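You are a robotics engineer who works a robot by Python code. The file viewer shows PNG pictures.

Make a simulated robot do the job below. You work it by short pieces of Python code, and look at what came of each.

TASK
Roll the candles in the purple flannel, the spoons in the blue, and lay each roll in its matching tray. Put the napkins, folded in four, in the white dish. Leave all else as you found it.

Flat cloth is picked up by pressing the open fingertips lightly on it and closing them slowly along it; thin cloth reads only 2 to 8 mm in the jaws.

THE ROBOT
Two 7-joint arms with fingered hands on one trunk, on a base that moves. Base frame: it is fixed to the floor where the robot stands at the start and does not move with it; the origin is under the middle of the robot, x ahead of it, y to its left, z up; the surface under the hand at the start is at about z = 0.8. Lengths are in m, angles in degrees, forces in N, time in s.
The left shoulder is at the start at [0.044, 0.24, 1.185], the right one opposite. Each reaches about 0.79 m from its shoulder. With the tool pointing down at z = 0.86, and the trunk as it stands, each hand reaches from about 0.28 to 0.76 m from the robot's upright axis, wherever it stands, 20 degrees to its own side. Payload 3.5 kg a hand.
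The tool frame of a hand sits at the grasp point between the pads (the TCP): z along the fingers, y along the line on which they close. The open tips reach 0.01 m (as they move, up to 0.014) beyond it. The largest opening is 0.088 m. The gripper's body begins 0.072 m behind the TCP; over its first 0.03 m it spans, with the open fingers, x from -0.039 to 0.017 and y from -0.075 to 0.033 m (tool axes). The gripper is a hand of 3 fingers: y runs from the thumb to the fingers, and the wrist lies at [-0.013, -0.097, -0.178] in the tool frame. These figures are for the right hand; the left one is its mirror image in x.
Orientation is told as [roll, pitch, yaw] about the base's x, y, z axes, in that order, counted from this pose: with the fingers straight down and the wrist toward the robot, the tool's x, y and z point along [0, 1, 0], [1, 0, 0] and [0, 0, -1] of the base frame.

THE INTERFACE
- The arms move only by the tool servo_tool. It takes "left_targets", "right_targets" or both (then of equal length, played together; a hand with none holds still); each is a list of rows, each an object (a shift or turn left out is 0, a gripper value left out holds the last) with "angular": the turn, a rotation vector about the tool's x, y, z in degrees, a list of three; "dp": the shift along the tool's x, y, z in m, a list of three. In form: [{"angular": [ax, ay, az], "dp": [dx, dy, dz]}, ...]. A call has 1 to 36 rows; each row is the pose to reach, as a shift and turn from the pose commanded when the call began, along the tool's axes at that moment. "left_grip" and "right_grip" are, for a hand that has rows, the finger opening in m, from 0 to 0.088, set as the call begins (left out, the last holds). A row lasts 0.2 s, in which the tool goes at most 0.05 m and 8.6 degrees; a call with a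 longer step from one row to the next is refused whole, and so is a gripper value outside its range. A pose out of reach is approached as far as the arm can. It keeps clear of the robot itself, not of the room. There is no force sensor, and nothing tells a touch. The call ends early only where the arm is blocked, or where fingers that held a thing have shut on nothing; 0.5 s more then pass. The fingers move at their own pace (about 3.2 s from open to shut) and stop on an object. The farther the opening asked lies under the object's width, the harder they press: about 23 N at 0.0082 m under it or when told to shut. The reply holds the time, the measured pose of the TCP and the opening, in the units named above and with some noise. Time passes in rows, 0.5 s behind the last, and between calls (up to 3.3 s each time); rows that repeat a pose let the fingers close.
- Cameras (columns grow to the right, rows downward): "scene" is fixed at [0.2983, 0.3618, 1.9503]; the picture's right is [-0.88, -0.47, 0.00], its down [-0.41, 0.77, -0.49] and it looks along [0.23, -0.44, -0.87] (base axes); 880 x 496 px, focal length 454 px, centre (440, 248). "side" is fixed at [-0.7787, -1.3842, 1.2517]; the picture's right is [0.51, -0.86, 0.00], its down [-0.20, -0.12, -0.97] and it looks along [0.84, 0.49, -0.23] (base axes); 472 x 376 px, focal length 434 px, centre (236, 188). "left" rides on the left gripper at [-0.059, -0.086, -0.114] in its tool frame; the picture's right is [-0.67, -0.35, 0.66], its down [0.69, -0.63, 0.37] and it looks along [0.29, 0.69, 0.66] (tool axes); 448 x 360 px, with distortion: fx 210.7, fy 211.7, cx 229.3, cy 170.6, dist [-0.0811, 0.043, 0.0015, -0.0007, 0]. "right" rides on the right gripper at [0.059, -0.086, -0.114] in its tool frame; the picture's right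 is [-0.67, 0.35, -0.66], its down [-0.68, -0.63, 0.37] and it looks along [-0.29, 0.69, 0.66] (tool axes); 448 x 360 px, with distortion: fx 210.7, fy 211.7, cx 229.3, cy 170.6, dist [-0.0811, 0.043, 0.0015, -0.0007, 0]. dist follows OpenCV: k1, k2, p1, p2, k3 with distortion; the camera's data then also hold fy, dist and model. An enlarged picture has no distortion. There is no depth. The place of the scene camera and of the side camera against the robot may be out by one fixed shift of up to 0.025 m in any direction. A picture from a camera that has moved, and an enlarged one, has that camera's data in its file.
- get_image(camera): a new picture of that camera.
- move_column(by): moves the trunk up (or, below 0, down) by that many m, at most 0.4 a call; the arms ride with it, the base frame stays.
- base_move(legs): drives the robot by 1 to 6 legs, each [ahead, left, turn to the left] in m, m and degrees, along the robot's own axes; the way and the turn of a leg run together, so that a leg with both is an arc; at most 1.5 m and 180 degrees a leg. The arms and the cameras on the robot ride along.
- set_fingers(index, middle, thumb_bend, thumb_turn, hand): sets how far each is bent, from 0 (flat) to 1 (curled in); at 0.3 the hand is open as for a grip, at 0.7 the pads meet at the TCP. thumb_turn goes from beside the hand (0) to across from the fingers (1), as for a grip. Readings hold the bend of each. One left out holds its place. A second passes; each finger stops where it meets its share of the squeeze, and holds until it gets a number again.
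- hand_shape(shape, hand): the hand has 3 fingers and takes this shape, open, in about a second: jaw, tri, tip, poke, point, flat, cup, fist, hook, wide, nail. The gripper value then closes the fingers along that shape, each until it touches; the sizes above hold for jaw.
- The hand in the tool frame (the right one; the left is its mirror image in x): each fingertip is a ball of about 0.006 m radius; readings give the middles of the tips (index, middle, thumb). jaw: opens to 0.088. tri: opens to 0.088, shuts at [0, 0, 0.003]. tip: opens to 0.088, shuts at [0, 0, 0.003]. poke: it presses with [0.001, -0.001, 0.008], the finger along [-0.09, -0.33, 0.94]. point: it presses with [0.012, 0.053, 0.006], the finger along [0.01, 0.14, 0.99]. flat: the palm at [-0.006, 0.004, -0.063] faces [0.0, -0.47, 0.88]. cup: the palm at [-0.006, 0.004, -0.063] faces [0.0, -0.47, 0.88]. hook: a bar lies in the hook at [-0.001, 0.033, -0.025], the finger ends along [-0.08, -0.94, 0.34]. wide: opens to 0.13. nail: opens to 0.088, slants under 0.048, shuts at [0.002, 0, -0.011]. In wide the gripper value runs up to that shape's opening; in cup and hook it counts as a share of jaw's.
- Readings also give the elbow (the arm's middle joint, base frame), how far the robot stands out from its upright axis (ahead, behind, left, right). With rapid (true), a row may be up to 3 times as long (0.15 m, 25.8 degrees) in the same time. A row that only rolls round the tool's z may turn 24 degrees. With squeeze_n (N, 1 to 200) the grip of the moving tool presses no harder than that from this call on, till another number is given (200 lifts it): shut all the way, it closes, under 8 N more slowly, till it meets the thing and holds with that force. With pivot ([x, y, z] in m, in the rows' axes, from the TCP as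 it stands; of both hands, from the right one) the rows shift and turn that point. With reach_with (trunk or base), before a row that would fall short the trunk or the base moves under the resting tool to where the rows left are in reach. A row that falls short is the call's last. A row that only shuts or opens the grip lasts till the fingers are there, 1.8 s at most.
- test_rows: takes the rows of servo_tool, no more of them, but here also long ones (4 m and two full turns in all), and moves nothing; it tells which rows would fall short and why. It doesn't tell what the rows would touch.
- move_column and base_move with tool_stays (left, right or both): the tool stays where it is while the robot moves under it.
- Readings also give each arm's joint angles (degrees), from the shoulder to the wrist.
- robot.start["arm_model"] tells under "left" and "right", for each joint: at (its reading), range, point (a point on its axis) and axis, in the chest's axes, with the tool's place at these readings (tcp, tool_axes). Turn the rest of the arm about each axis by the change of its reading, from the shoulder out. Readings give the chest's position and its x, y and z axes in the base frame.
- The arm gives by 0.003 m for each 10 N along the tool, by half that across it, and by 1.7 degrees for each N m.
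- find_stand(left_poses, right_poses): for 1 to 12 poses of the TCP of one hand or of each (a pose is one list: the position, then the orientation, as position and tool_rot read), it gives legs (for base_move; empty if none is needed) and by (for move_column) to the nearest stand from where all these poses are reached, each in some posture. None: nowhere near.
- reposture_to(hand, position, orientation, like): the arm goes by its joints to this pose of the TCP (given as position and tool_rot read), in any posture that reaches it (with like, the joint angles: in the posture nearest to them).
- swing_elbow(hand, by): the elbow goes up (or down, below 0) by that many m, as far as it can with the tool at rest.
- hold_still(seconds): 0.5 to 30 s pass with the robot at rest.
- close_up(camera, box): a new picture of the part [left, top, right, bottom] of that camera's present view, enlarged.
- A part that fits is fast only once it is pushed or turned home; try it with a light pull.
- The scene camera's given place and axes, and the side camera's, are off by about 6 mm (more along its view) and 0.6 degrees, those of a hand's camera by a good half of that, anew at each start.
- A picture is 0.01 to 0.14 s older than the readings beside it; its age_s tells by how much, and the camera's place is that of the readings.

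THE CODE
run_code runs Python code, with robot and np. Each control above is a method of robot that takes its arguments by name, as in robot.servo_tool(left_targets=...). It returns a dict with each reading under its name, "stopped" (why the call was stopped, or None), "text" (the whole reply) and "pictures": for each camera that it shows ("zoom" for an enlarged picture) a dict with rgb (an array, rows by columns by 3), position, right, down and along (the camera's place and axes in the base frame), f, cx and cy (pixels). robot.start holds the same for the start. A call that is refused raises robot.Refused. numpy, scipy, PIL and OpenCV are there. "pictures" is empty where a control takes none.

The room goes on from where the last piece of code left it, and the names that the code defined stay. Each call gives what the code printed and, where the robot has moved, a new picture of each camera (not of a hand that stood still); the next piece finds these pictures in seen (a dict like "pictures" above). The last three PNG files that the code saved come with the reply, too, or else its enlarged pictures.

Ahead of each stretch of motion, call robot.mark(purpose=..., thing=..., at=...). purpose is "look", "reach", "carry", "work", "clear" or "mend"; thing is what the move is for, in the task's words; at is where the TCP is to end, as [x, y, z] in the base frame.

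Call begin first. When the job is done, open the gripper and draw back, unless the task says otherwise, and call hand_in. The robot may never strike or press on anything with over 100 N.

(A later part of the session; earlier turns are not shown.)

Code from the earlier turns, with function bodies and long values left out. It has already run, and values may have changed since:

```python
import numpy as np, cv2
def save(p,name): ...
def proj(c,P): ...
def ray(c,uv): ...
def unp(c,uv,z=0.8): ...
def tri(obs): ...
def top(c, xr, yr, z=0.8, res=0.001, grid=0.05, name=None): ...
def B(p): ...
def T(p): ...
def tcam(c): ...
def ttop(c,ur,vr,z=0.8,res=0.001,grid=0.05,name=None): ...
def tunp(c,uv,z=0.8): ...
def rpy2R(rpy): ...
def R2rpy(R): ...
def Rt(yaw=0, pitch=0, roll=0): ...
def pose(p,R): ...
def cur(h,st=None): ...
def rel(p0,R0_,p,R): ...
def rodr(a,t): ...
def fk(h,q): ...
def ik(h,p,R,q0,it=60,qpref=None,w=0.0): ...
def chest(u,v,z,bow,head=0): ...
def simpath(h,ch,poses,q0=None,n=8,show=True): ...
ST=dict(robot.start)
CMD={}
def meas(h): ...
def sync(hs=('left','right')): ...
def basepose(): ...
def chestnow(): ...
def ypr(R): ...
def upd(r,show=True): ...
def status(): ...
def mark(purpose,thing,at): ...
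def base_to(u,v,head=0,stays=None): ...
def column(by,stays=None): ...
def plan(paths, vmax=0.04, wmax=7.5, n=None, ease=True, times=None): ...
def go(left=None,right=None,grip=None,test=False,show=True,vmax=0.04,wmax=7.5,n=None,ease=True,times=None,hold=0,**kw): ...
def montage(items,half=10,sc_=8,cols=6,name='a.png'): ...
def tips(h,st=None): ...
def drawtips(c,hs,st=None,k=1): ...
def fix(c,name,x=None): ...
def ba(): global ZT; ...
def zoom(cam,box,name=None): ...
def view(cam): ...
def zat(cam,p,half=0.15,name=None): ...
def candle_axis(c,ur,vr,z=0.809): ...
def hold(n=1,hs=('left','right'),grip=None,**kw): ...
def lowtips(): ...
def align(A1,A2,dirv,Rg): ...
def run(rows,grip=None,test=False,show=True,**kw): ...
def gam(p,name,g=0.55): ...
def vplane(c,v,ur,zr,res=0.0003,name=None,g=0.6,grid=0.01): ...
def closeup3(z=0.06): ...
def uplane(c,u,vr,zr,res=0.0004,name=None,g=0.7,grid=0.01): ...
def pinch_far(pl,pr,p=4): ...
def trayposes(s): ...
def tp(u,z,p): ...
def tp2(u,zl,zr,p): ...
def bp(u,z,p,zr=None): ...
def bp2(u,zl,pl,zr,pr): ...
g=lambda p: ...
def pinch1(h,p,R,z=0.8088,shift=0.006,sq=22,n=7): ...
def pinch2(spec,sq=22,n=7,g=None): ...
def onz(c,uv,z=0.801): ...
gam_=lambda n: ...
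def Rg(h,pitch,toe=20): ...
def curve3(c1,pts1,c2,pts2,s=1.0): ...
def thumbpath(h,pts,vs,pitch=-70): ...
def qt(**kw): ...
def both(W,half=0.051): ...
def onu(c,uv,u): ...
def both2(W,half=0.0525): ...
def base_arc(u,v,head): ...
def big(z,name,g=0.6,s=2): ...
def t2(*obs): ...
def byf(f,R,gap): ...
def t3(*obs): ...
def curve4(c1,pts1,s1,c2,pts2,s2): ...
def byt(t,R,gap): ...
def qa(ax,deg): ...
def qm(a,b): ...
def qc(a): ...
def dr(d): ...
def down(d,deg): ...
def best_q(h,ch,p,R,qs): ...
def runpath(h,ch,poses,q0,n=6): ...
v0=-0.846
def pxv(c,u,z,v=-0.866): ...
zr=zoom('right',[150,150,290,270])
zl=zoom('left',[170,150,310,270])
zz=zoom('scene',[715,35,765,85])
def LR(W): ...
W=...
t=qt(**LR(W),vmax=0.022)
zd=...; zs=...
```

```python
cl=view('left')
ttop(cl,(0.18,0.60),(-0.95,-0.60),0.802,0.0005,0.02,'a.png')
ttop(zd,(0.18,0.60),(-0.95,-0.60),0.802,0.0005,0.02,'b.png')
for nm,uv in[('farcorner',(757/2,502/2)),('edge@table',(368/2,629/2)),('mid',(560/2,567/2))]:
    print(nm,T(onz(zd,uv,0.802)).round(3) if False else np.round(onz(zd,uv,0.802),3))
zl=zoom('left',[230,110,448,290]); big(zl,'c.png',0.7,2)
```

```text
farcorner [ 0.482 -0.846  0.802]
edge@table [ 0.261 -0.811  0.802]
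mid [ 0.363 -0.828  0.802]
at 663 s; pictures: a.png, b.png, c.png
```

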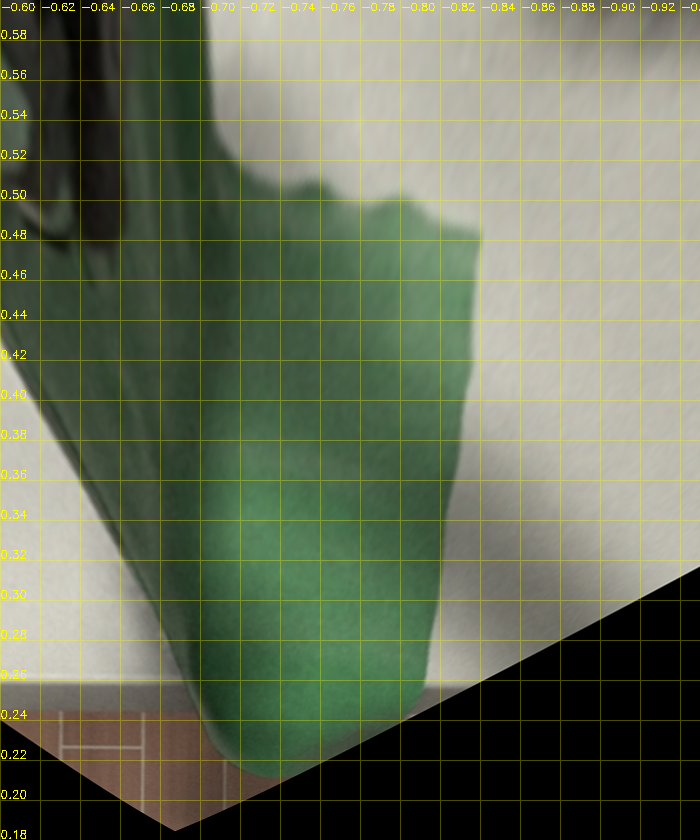

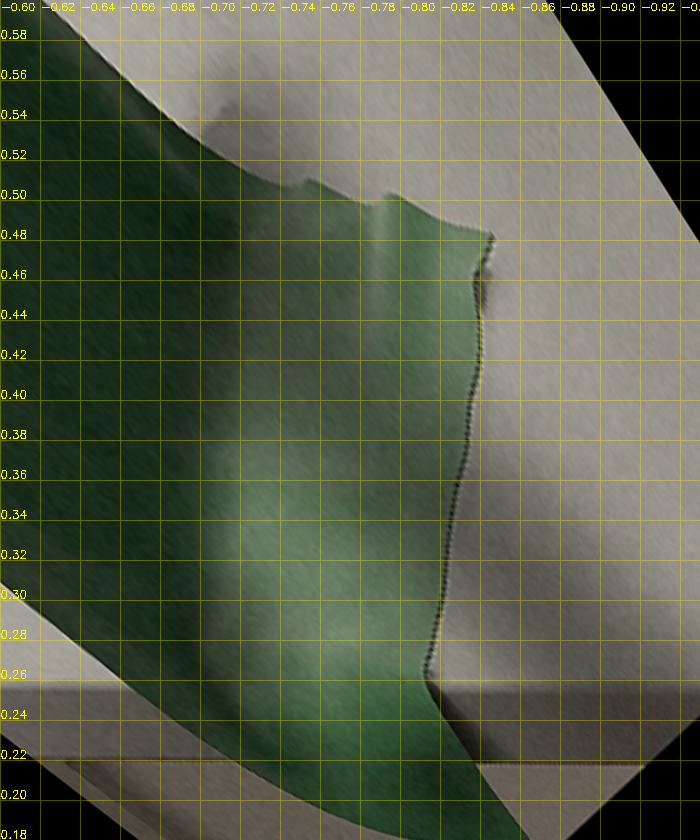

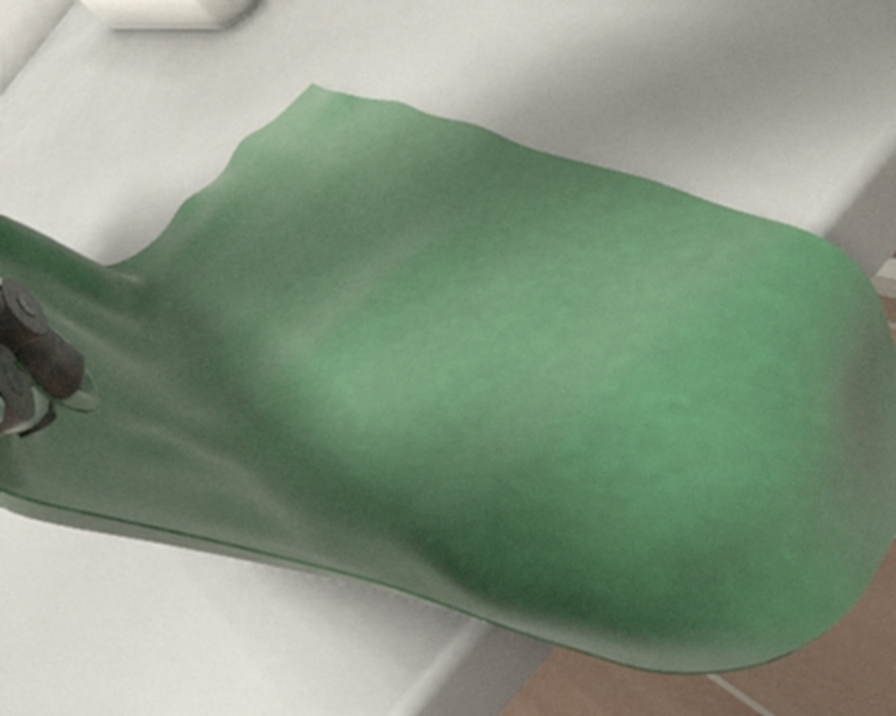

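```python
zd2=zoom('side',[170,220,270,310]); big(zd2,'a.png',0.5,2)
cl=view('left'); big(cl,'b.png',0.6,2)
for u in(0.225,0.235,0.245): print(u,onu(zd,(314/2,749/2),u), onu(zd,(180/2,660/2),u))
zs2=zoom('scene',[640,150,700,200]); gam(zs2,'c.png',0.6)
```

```text
0.225 [ 0.225  -0.8149  0.7625] [ 0.225  -0.7334  0.7753]
0.235 [ 0.235  -0.8045  0.755 ] [ 0.235  -0.7218  0.7681]
0.245 [ 0.245  -0.7941  0.7476] [ 0.245  -0.7101  0.7609]
at 663 s; pictures: a.png, b.png, c.png
```

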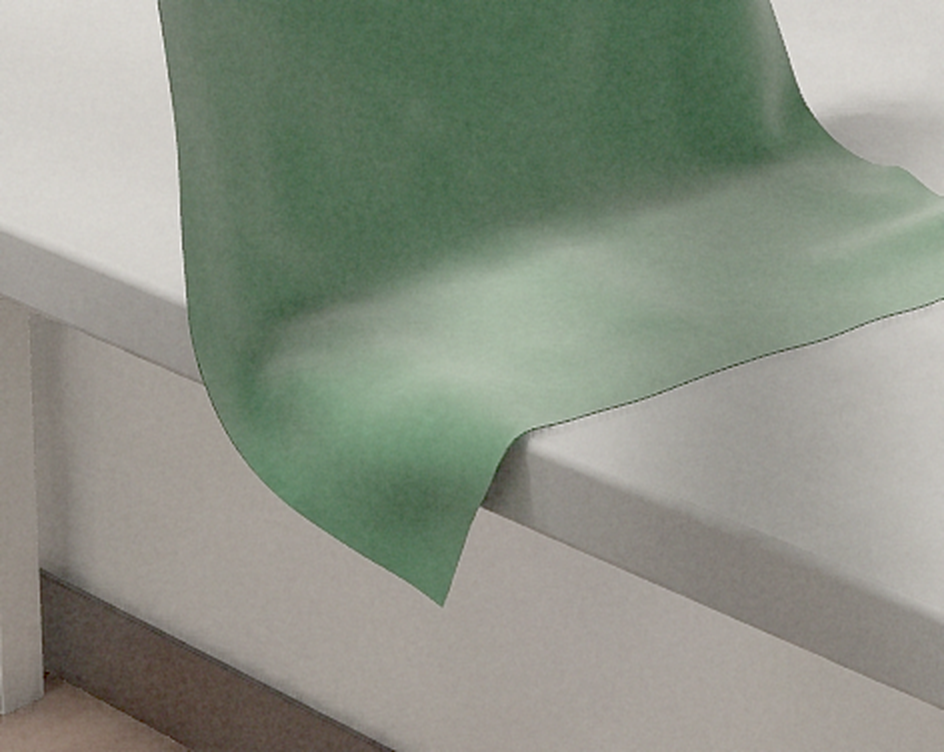

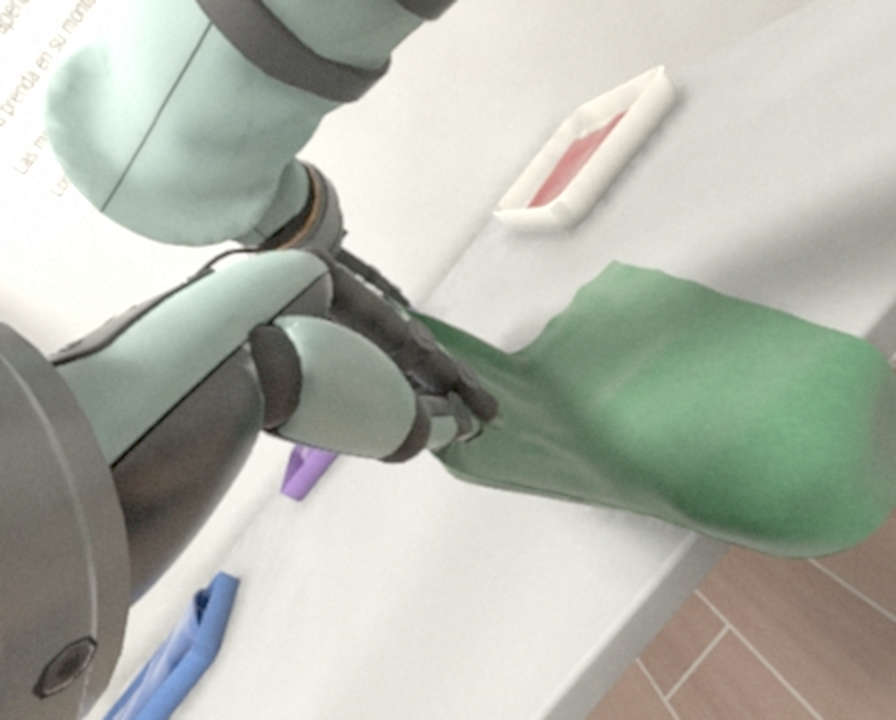

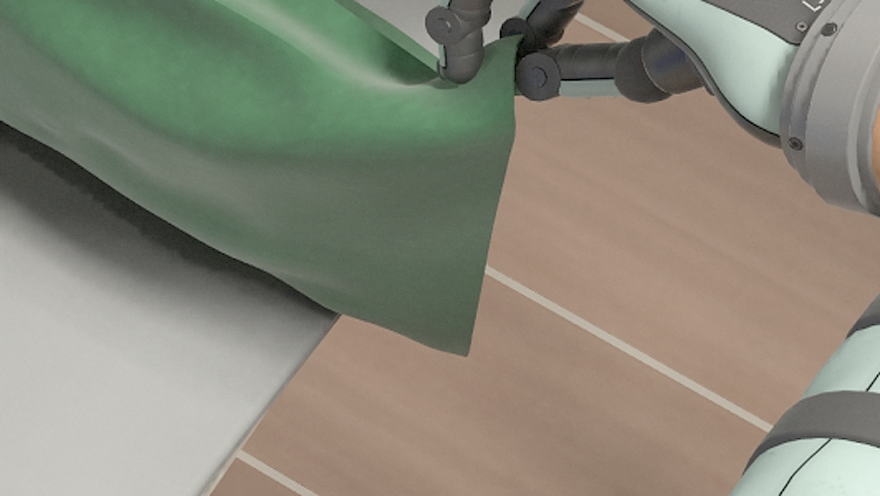

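```python
L=[((0.253,-0.686,0.922),Rt(-16,-22,0)),((0.243,-0.736,0.893),Rt(-17,-23,0)),((0.235,-0.769,0.857),Rt(-18,-24,0))]
Rr=[((0.477,-0.720,0.924),Rt(-1,-14,0)),((0.467,-0.773,0.895),Rt(-3,-13,0)),((0.459,-0.807,0.857),Rt(-4,-12,0))]
t=qt(left=L,right=Rr,vmax=0.02); print(t,[round(float(np.linalg.norm(np.array(a[0])-b[0])),3) for a,b in zip(L,Rr)])
if 'every' in t:
    mark('work','green napkin',(0.231,-0.786,0.82))
    r=go(left=L,right=Rr,vmax=0.02)
    zs=zat('scene',(0.36,-0.76,0.83),0.14)
    gam(zs,'a.png',0.7); ttop(zs,(0.18,0.60),(-0.95,-0.60),0.802,0.0005,0.02,'b.png')
    zd=zat('side',(0.36,-0.78,0.83),0.15); big(zd,'c.png',0.5,2)
```

```text
every row is in reach [0.227, 0.227, 0.227]
t 665.6 base [-0.211 -0.705 -0.05 ] chest [-0.196 -0.705  1.155] bow 7.8 out [0.7, 0.26, 0.34, 0.36]
  left [ 0.2352 -0.7691  0.8569] ypr [-18.2 -24.1  -0.1] dev [ 0.2 -0.1 -0.1] gap 0.0 bend [0.71, 0.69, 0.7, 1.0] q [57, 23, -75, 113, 22, -99, 110] elb [ 0.09 -0.42  0.97]
  right [ 0.4583 -0.8062  0.8558] ypr [ -4.  -11.8  -0. ] dev [-0.7  0.8 -1.2] gap 0.0 bend [0.66, 0.71, 0.32, 1.0] q [56, 20, -36, 73, 30, -79, 73] elb [ 0.1  -0.99  0.98]
at 666 s; pictures: scene, right, left, side, a.png, b.png, c.png
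```

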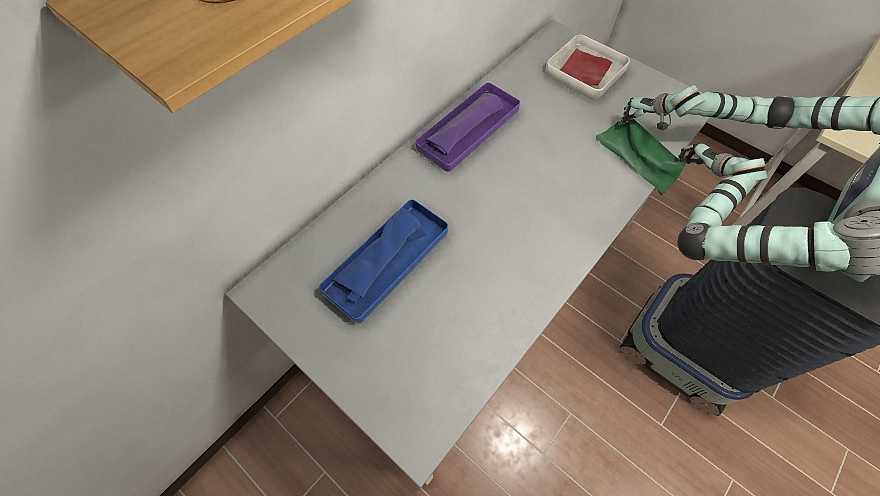

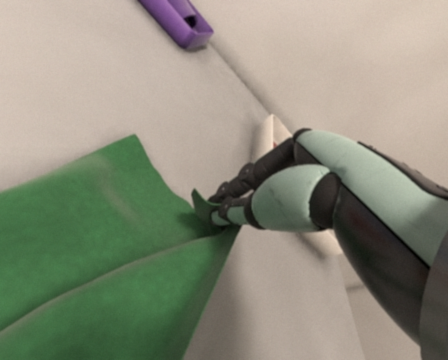

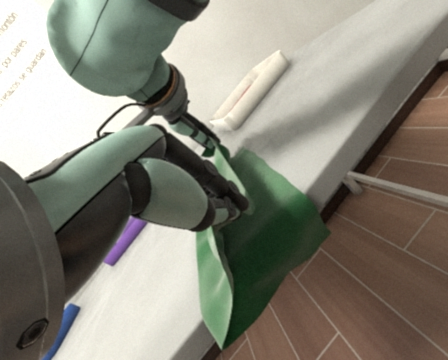

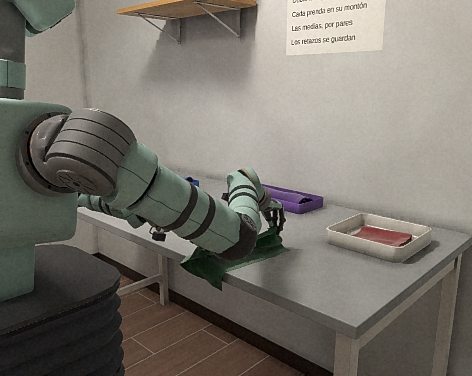

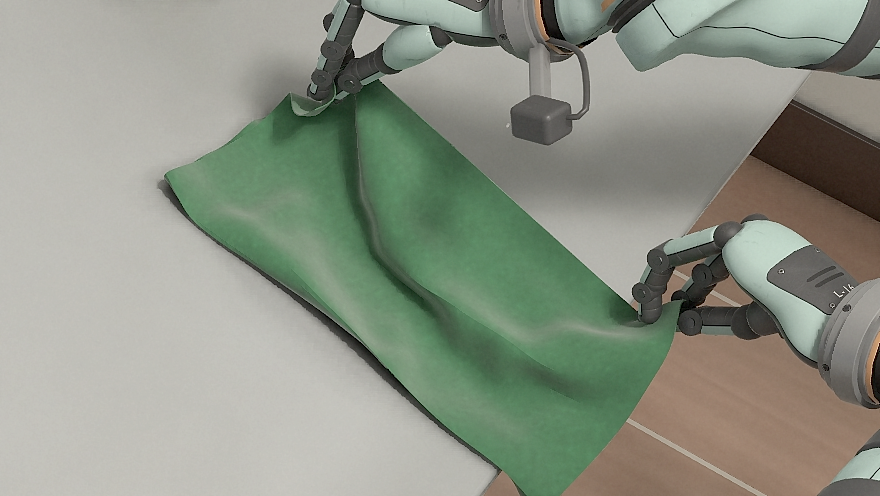

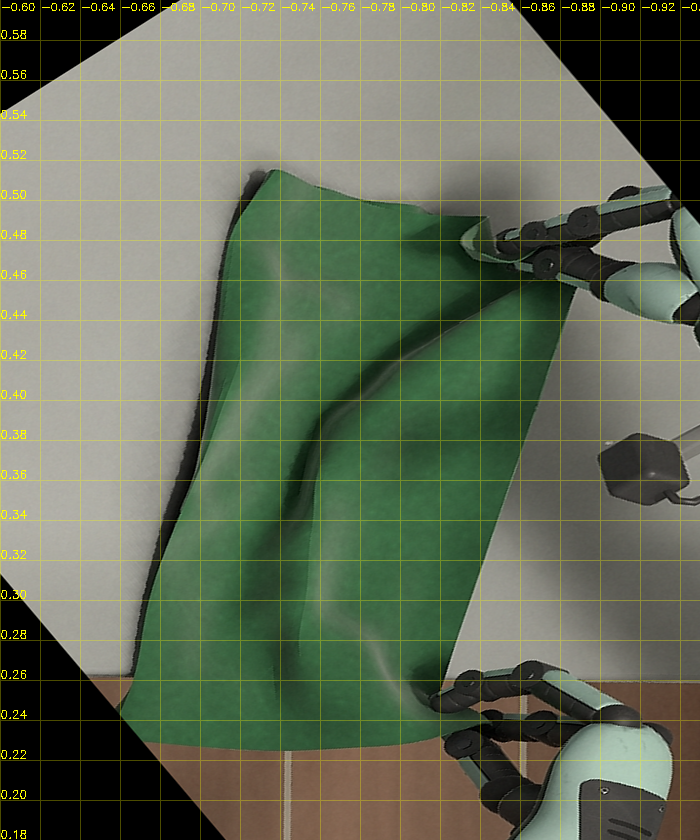

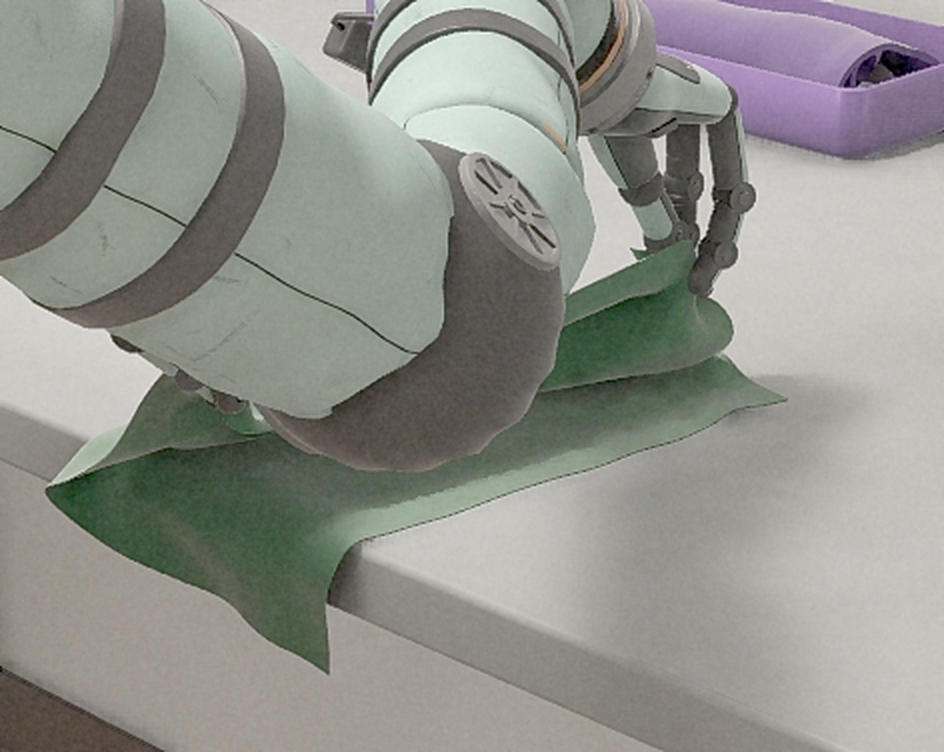

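```python
L=[((0.232,-0.782,0.836),Rt(-18,-27,0)),((0.230,-0.788,0.817),Rt(-18,-30,0))]
Rr=[((0.458,-0.818,0.837),Rt(-13,-11,0)),((0.458,-0.825,0.82),Rt(-22,-10,0))]
t=qt(left=L,right=Rr,vmax=0.015); print(t,[round(float(np.linalg.norm(np.array(a[0])-b[0])),3) for a,b in zip(L,Rr)])
if 'every' in t:
    r=go(left=L,right=Rr,vmax=0.015,show=False)
    mark('clear','green napkin',(0.23,-0.788,0.817))
    r=go(left=[CMD['left']],right=[CMD['right']],grip=0.026,n=1)
    zs=zat('scene',(0.36,-0.76,0.81),0.15)
    ttop(zs,(0.18,0.60),(-0.95,-0.60),0.805,0.0005,0.02,'a.png')
    zr=zoom('right',[120,120,320,280]); big(zr,'b.png',0.6,2)
    zl=zoom('left',[140,130,340,290]); big(zl,'c.png',0.6,2)
```

```text
every row is in reach [0.229, 0.231]
t 668.5 base [-0.211 -0.705 -0.05 ] chest [-0.196 -0.705  1.154] bow 7.8 out [0.71, 0.26, 0.32, 0.33]
  left [ 0.2297 -0.788   0.8174] ypr [-18.2 -30.1  -0. ] dev [-0.3  0.   0.4] gap 0.0281 bend [0.58, 0.58, 0.57, 1.0] q [55, 18, -82, 105, 8, -94, 116] elb [ 0.08 -0.44  0.96]
  right [ 0.4582 -0.8248  0.8198] ypr [-22.1 -10.2  -0.1] dev [ 0.2  0.2 -0.2] gap 0.0267 bend [0.58, 0.58, 0.58, 1.0] q [56, 14, -35, 63, 22, -87, 91] elb [ 0.1  -0.95  0.97]
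at 669 s; pictures: scene, right, left, side, a.png, b.png, c.png
```

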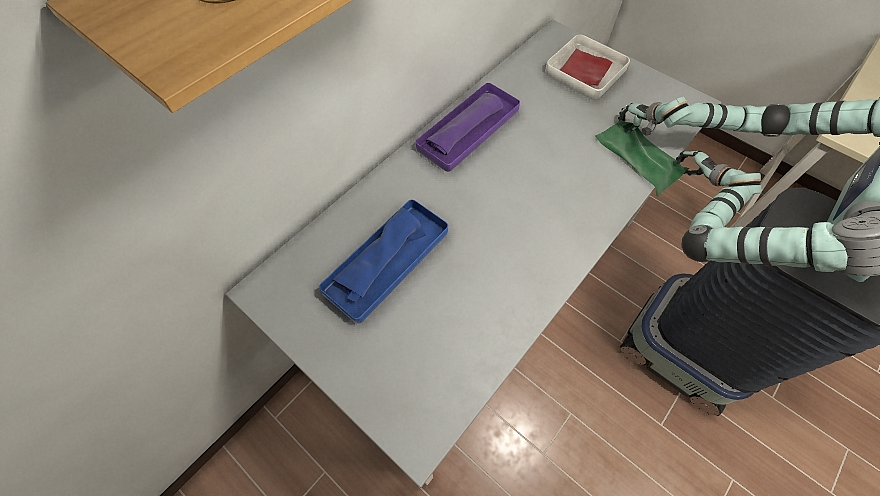

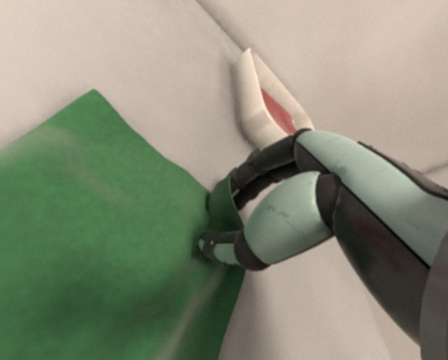

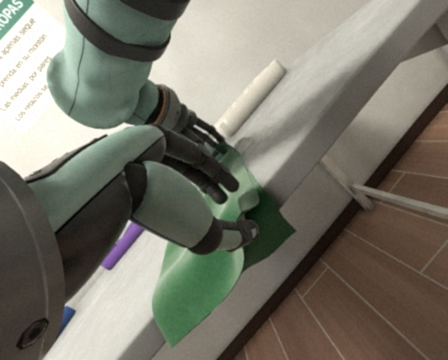

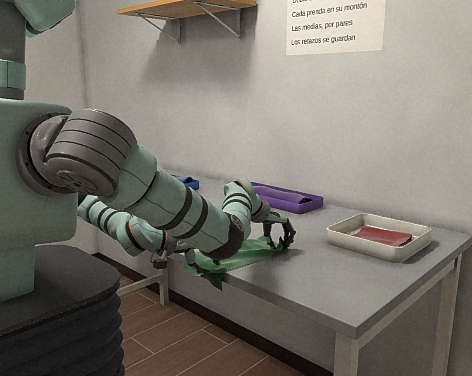

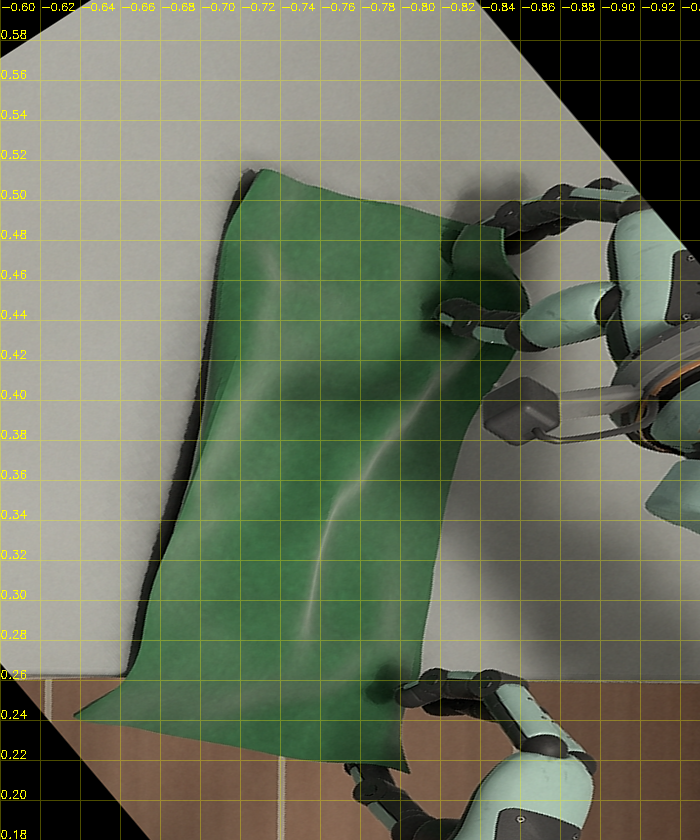

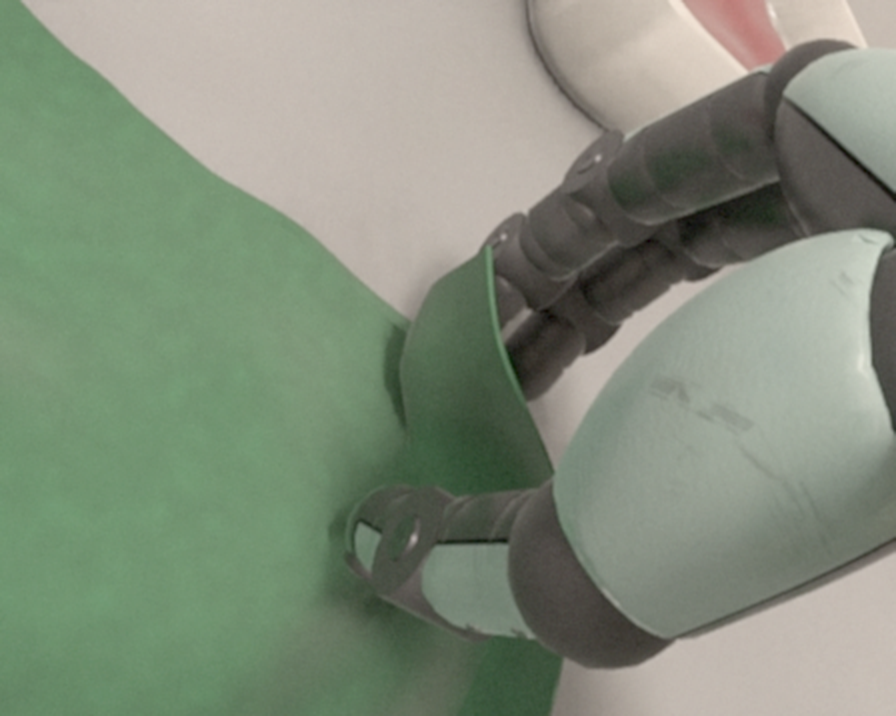

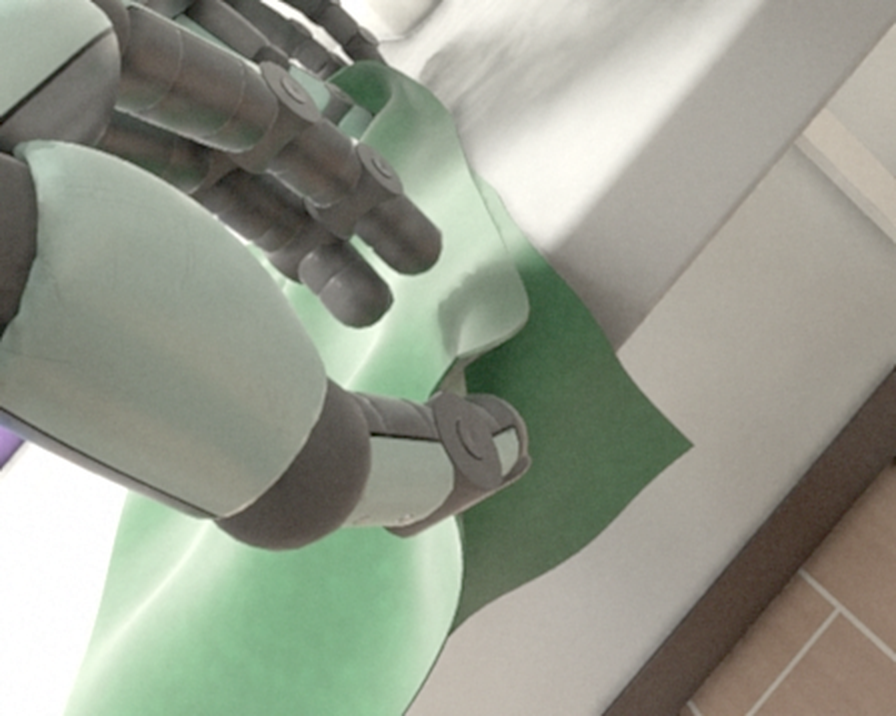

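```python
L=[((0.216,-0.785,0.817),Rt(-18,-31,0)),((0.203,-0.778,0.82),Rt(-18,-33,0)),((0.195,-0.755,0.835),Rt(-18,-38,0))]
Rr=[((0.483,-0.833,0.825),Rt(-22,-10,0)),((0.503,-0.842,0.848),Rt(-18,-14,0)),((0.48,-0.85,0.92),Rt(0,-32,0))]
t=qt(left=L,right=Rr,vmax=0.022); print(t)
if 'every' in t:
    mark('clear','green napkin',(0.48,-0.85,0.92))
    r=go(left=L,right=Rr,vmax=0.022)
    zs=zat('scene',(0.36,-0.76,0.81),0.15)
    ttop(zs,(0.18,0.60),(-0.95,-0.60),0.805,0.0005,0.02,'a.png')
    zd=zat('side',(0.34,-0.78,0.80),0.13); big(zd,'b.png',0.5,2)
    zl=view('left'); big(zl,'c.png',0.6,2)
```

```text
every row is in reach
t 670.7 base [-0.211 -0.705 -0.05 ] chest [-0.197 -0.705  1.155] bow 7.8 out [0.72, 0.26, 0.36, 0.42]
  left [ 0.1947 -0.7547  0.8356] ypr [-17.8 -37.9  -0.3] dev [-0.3  0.3  0.6] gap 0.0279 bend [0.58, 0.59, 0.57, 1.0] q [50, 24, -86, 116, -3, -101, 120] elb [ 0.06 -0.4   0.94]
  right [ 0.4797 -0.8492  0.9207] ypr [  0.2 -32.1  -0.2] dev [-0.3  0.8  0.7] gap 0.0269 bend [0.58, 0.58, 0.58, 1.0] q [52, 32, -39, 86, 15, -64, 76] elb [ 0.08 -1.05  0.99]
at 671 s; pictures: scene, right, left, side, a.png, b.png, c.png
```

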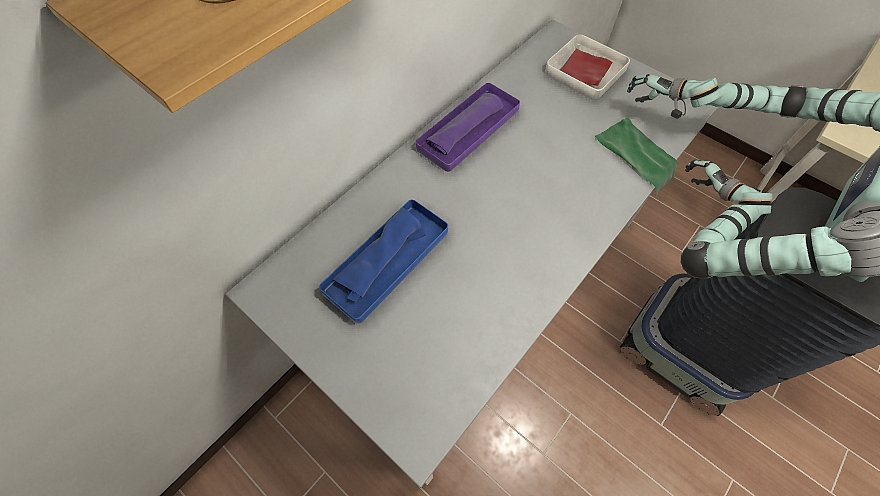

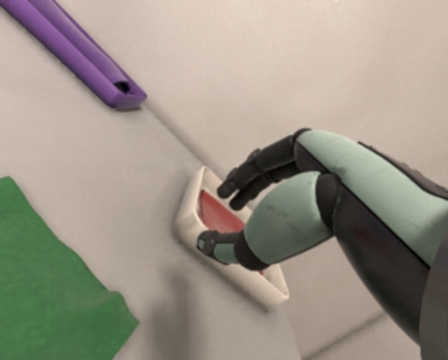

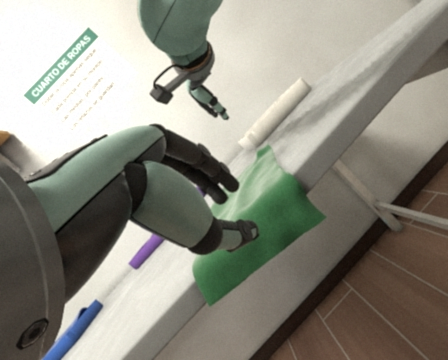

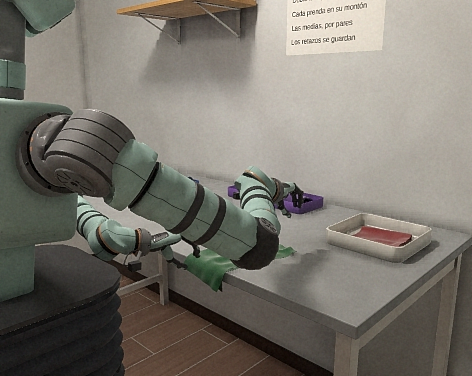

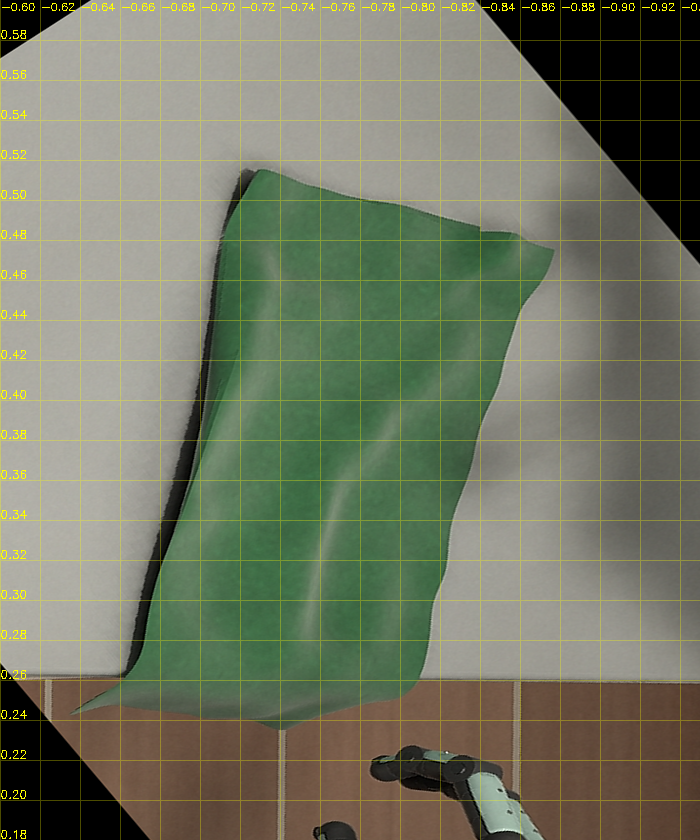

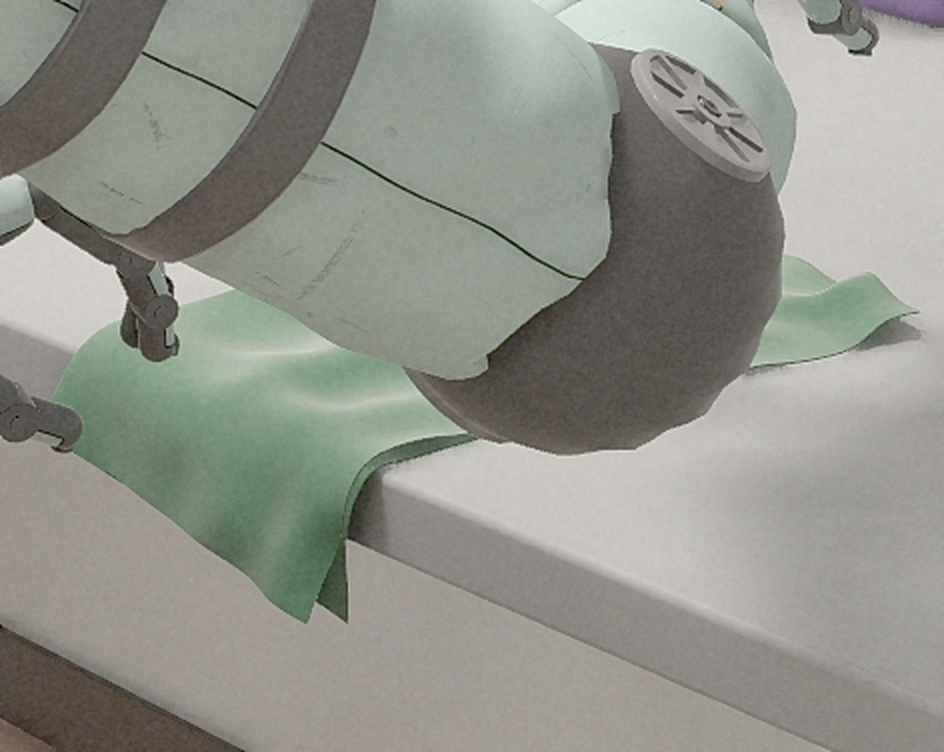

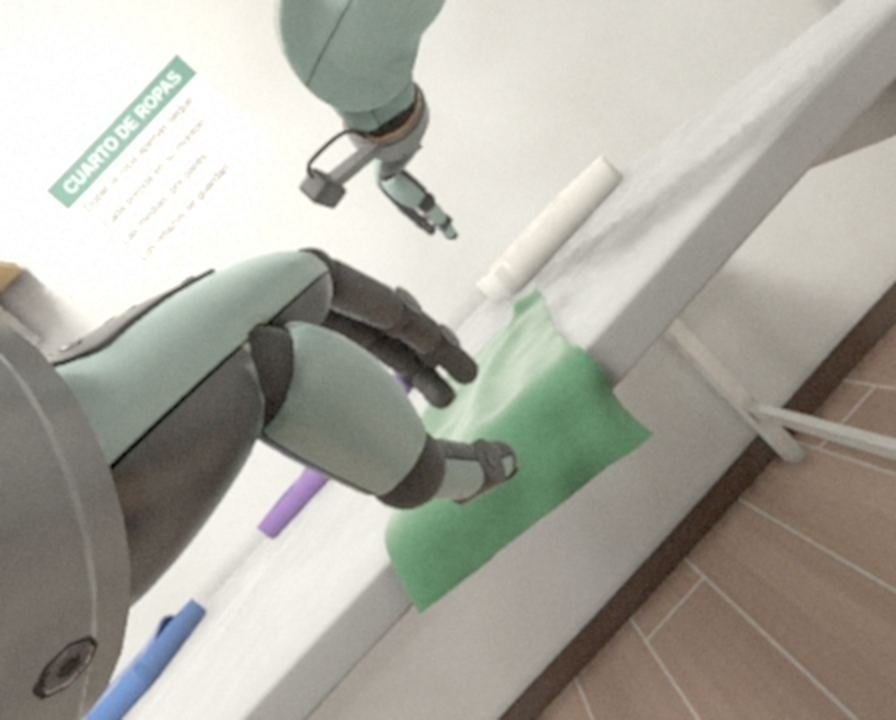

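```python
def pxz(c,u,v,z=0.805): return proj(tcam(c),np.array([u,v,z]))
print('top corner',t2((zd,(306,622)),(zl,(650,433))))
p,e=tri([(zs,pxz(zs,0.2435,-0.635)),(zl,(419/2,609/2))]); print('crease end',T(p).round(4),np.round(e,4))
p,e=tri([(zs,pxz(zs,0.235,-0.7405)),(zl,(650/2,433/2))]); print('top corner sc',T(p).round(4),np.round(e,4))
for u in (0.245,0.25,0.255): print('low corner',onu(zd,(348/2,622/2),u))
for px in [(419,609),(480,555),(540,515),(600,470),(650,433)]: print(px,onu(zl,(px[0]/2,px[1]/2),0.24),onu(zl,(px[0]/2,px[1]/2),0.25))
print('far top corner',tri([(zs,pxz(zs,0.475,-0.877)),(zd,(918/2,313/2))])[0].round(3), T(tri([(zs,pxz(zs,0.475,-0.877)),(zd,(918/2,313/2))])[0]).round(3))
zl2=zoom('left',[180,150,350,320]); big(zl2,'a.png',0.6,2)
zd2=zoom('side',[175,245,245,300]); big(zd2,'b.png',0.5,2)
```

```text
top corner ([0.2381, -0.8024, 0.7528], [0.0, 0.0])
crease end [ 0.2441 -0.6618  0.7763] [0. 0.]
top corner sc [ 0.2367 -0.8002  0.7511] [0.0031 0.0031]
low corner [ 0.245  -0.8147  0.7545]
low corner [ 0.25   -0.8096  0.7509]
low corner [ 0.255  -0.8045  0.7472]
(419, 609) [ 0.24   -0.6641  0.7783] [ 0.25   -0.6587  0.7736]
(480, 555) [ 0.24   -0.7033  0.7744] [ 0.25   -0.7     0.7695]
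(540, 515) [ 0.24   -0.7369  0.7658] [ 0.25   -0.7353  0.7603]
(600, 470) [ 0.24   -0.7726  0.7584] [ 0.25   -0.7728  0.7526]
(650, 433) [ 0.24   -0.8027  0.7517] [ 0.25   -0.8045  0.7455]
far top corner [ 0.268 -0.956  0.809] [ 0.474 -0.872  0.809]
at 671 s; pictures: a.png, b.png
```

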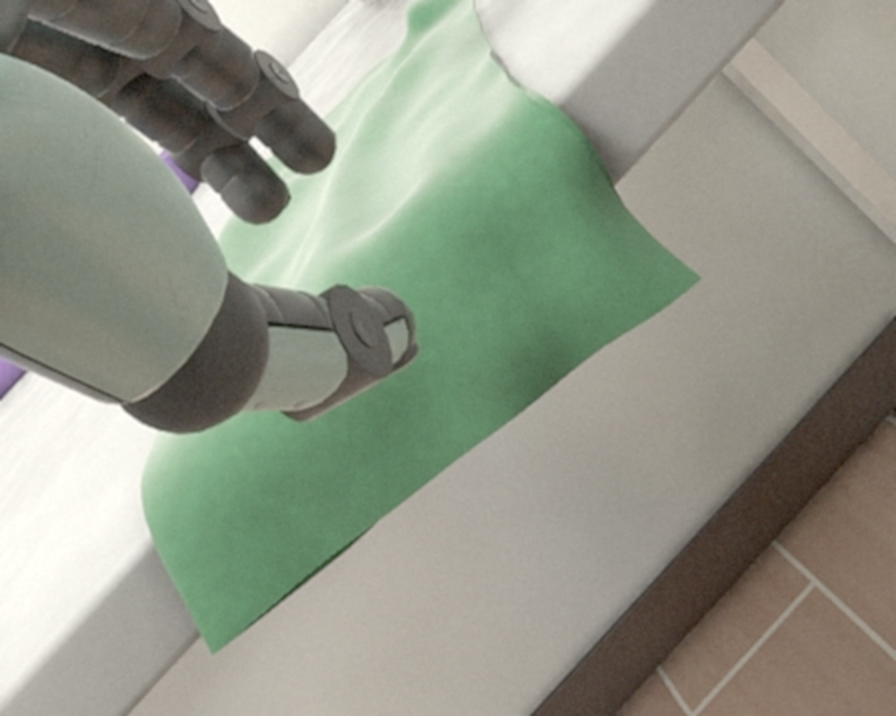

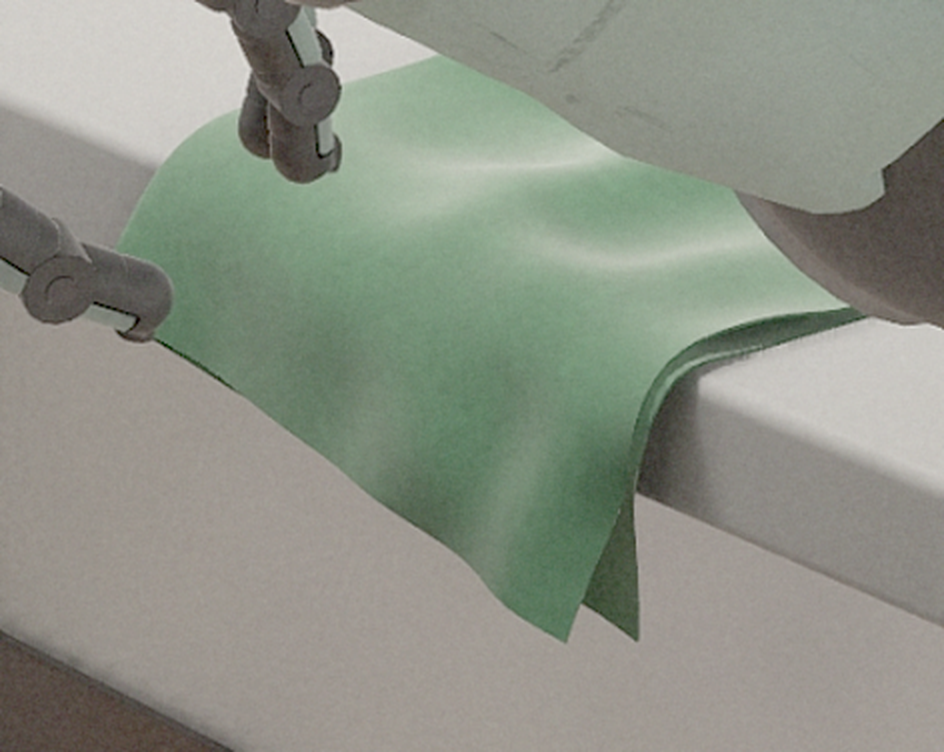

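```python
mark('reach','green napkin',(0.21,-0.68,0.795))
r=base_to(-0.285,-0.738,0); print(r.get('stopped'))
GL,GR=0.062,0.072
def tp(h,pts,pitch,gap): return [byt(p,Rg(h,pitch),gap) for p in pts]
Lp=[((0.16,-0.72,0.825),Rg('left',-55))]+tp('left',[(0.195,-0.672,0.752)],-70,GL)
Lp=[((0.135,-0.745,0.83),Rg('left',-46)),((0.17,-0.69,0.81),Rg('left',-60))]+tp('left',[(0.20,-0.668,0.752)],-70,GL)
Rp=[((0.30,-0.865,0.90),Rg('right',-50)),((0.215,-0.825,0.835),Rg('right',-66))]+tp('right',[(0.20,-0.795,0.738)],-75,GR)
print(qt(left=Lp,right=Rp,vmax=0.035))
for p,R in Lp+Rp: print(np.round(p,3),ypr(R).round(0))
ch=chestnow()
simpath('left',ch,Lp+tp('left',[(0.267,-0.68,0.752)],-70,GL),ST['left_joint angles']); simpath('right',ch,Rp+tp('right',[(0.268,-0.782,0.738)],-75,GR),ST['right_joint angles'])
```

```text
t 672.6 base [-0.281 -0.734  0.15 ] chest [-0.272 -0.738  1.155] bow 7.7 out [0.72, 0.26, 0.36, 0.42]
  left [ 0.121  -0.7877  0.8352] ypr [-17.6 -37.9  -0.3] dev [0. 0. 0.] gap 0.0279 bend [0.58, 0.59, 0.57, 1.0] q [50, 24, -86, 115, -3, -101, 120] elb [-0.01 -0.43  0.94]
  right [ 0.406  -0.8818  0.92  ] ypr [  0.2 -32.   -0.1] dev [0. 0. 0.] gap 0.0269 bend [0.58, 0.58, 0.58, 1.0] q [52, 32, -39, 85, 15, -64, 76] elb [ 0.01 -1.08  0.99]
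None
every row is in reach
[ 0.135 -0.745  0.83 ] [-10. -47. -12.]
[ 0.17 -0.69  0.81] [-14. -60.  -7.]
[ 0.211 -0.672  0.788] [-20. -70.  -0.]
[ 0.3   -0.865  0.9  ] [ 11. -51.  11.]
[ 0.215 -0.825  0.835] [ 17. -66.   3.]
[ 0.209 -0.79   0.78 ] [ 26. -75.  -6.]
left [ 0.135 -0.745  0.83 ] q [ 48.  33. -91. 114. -20. -93. 136.] err 0.000 0.0 worst 0.000 elbow [-0.02 -0.39  0.95] wrist [-0.05 -0.66  0.88]
left [ 0.17 -0.69  0.81] q [ 47.  38. -95. 102. -40. -92. 151.] err 0.000 0.0 worst 0.000 elbow [-0.03 -0.36  0.96] wrist [-0.02 -0.61  0.81]
left [ 0.211 -0.672  0.788] q [ 47.  33. -95.  84. -50. -94. 164.] err 0.000 0.0 worst 0.000 elbow [-0.03 -0.38  0.95] wrist [ 0.03 -0.59  0.76]
left [ 0.278 -0.684  0.788] q [ 52.  27. -95.  69. -50. -87. 169.] err 0.000 0.0 worst 0.000 elbow [-0.01 -0.42  0.96] wrist [ 0.09 -0.6   0.76]
right [ 0.3   -0.865  0.9  ] q [ 27.  37. -35. 105. -23. -31.  86.] err 0.000 0.0 worst 0.000 elbow [-0.1  -1.13  0.92] wrist [ 0.12 -0.95  0.93]
right [ 0.215 -0.825  0.835] q [   9.   22.  -35.   98. -107.  -30.  140.] err 0.000 0.0 worst 0.000 elbow [-0.2  -1.07  0.87] wrist [ 0.03 -0.91  0.82]
right [ 0.209 -0.79   0.78 ] q [  16.   17.  -46.   75. -117.  -56.  164.] err 0.000 0.0 worst 0.000 elbow [-0.16 -1.04  0.86] wrist [ 0.03 -0.87  0.73]
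right [ 0.277 -0.777  0.78 ] q [  27.   12.  -45.   59. -117.  -58.  171.] err 0.000 0.0 worst 0.000 elbow [-0.1  -1.01  0.88] wrist [ 0.1  -0.86  0.73]
at 673 s; pictures: scene, right, left, side
```

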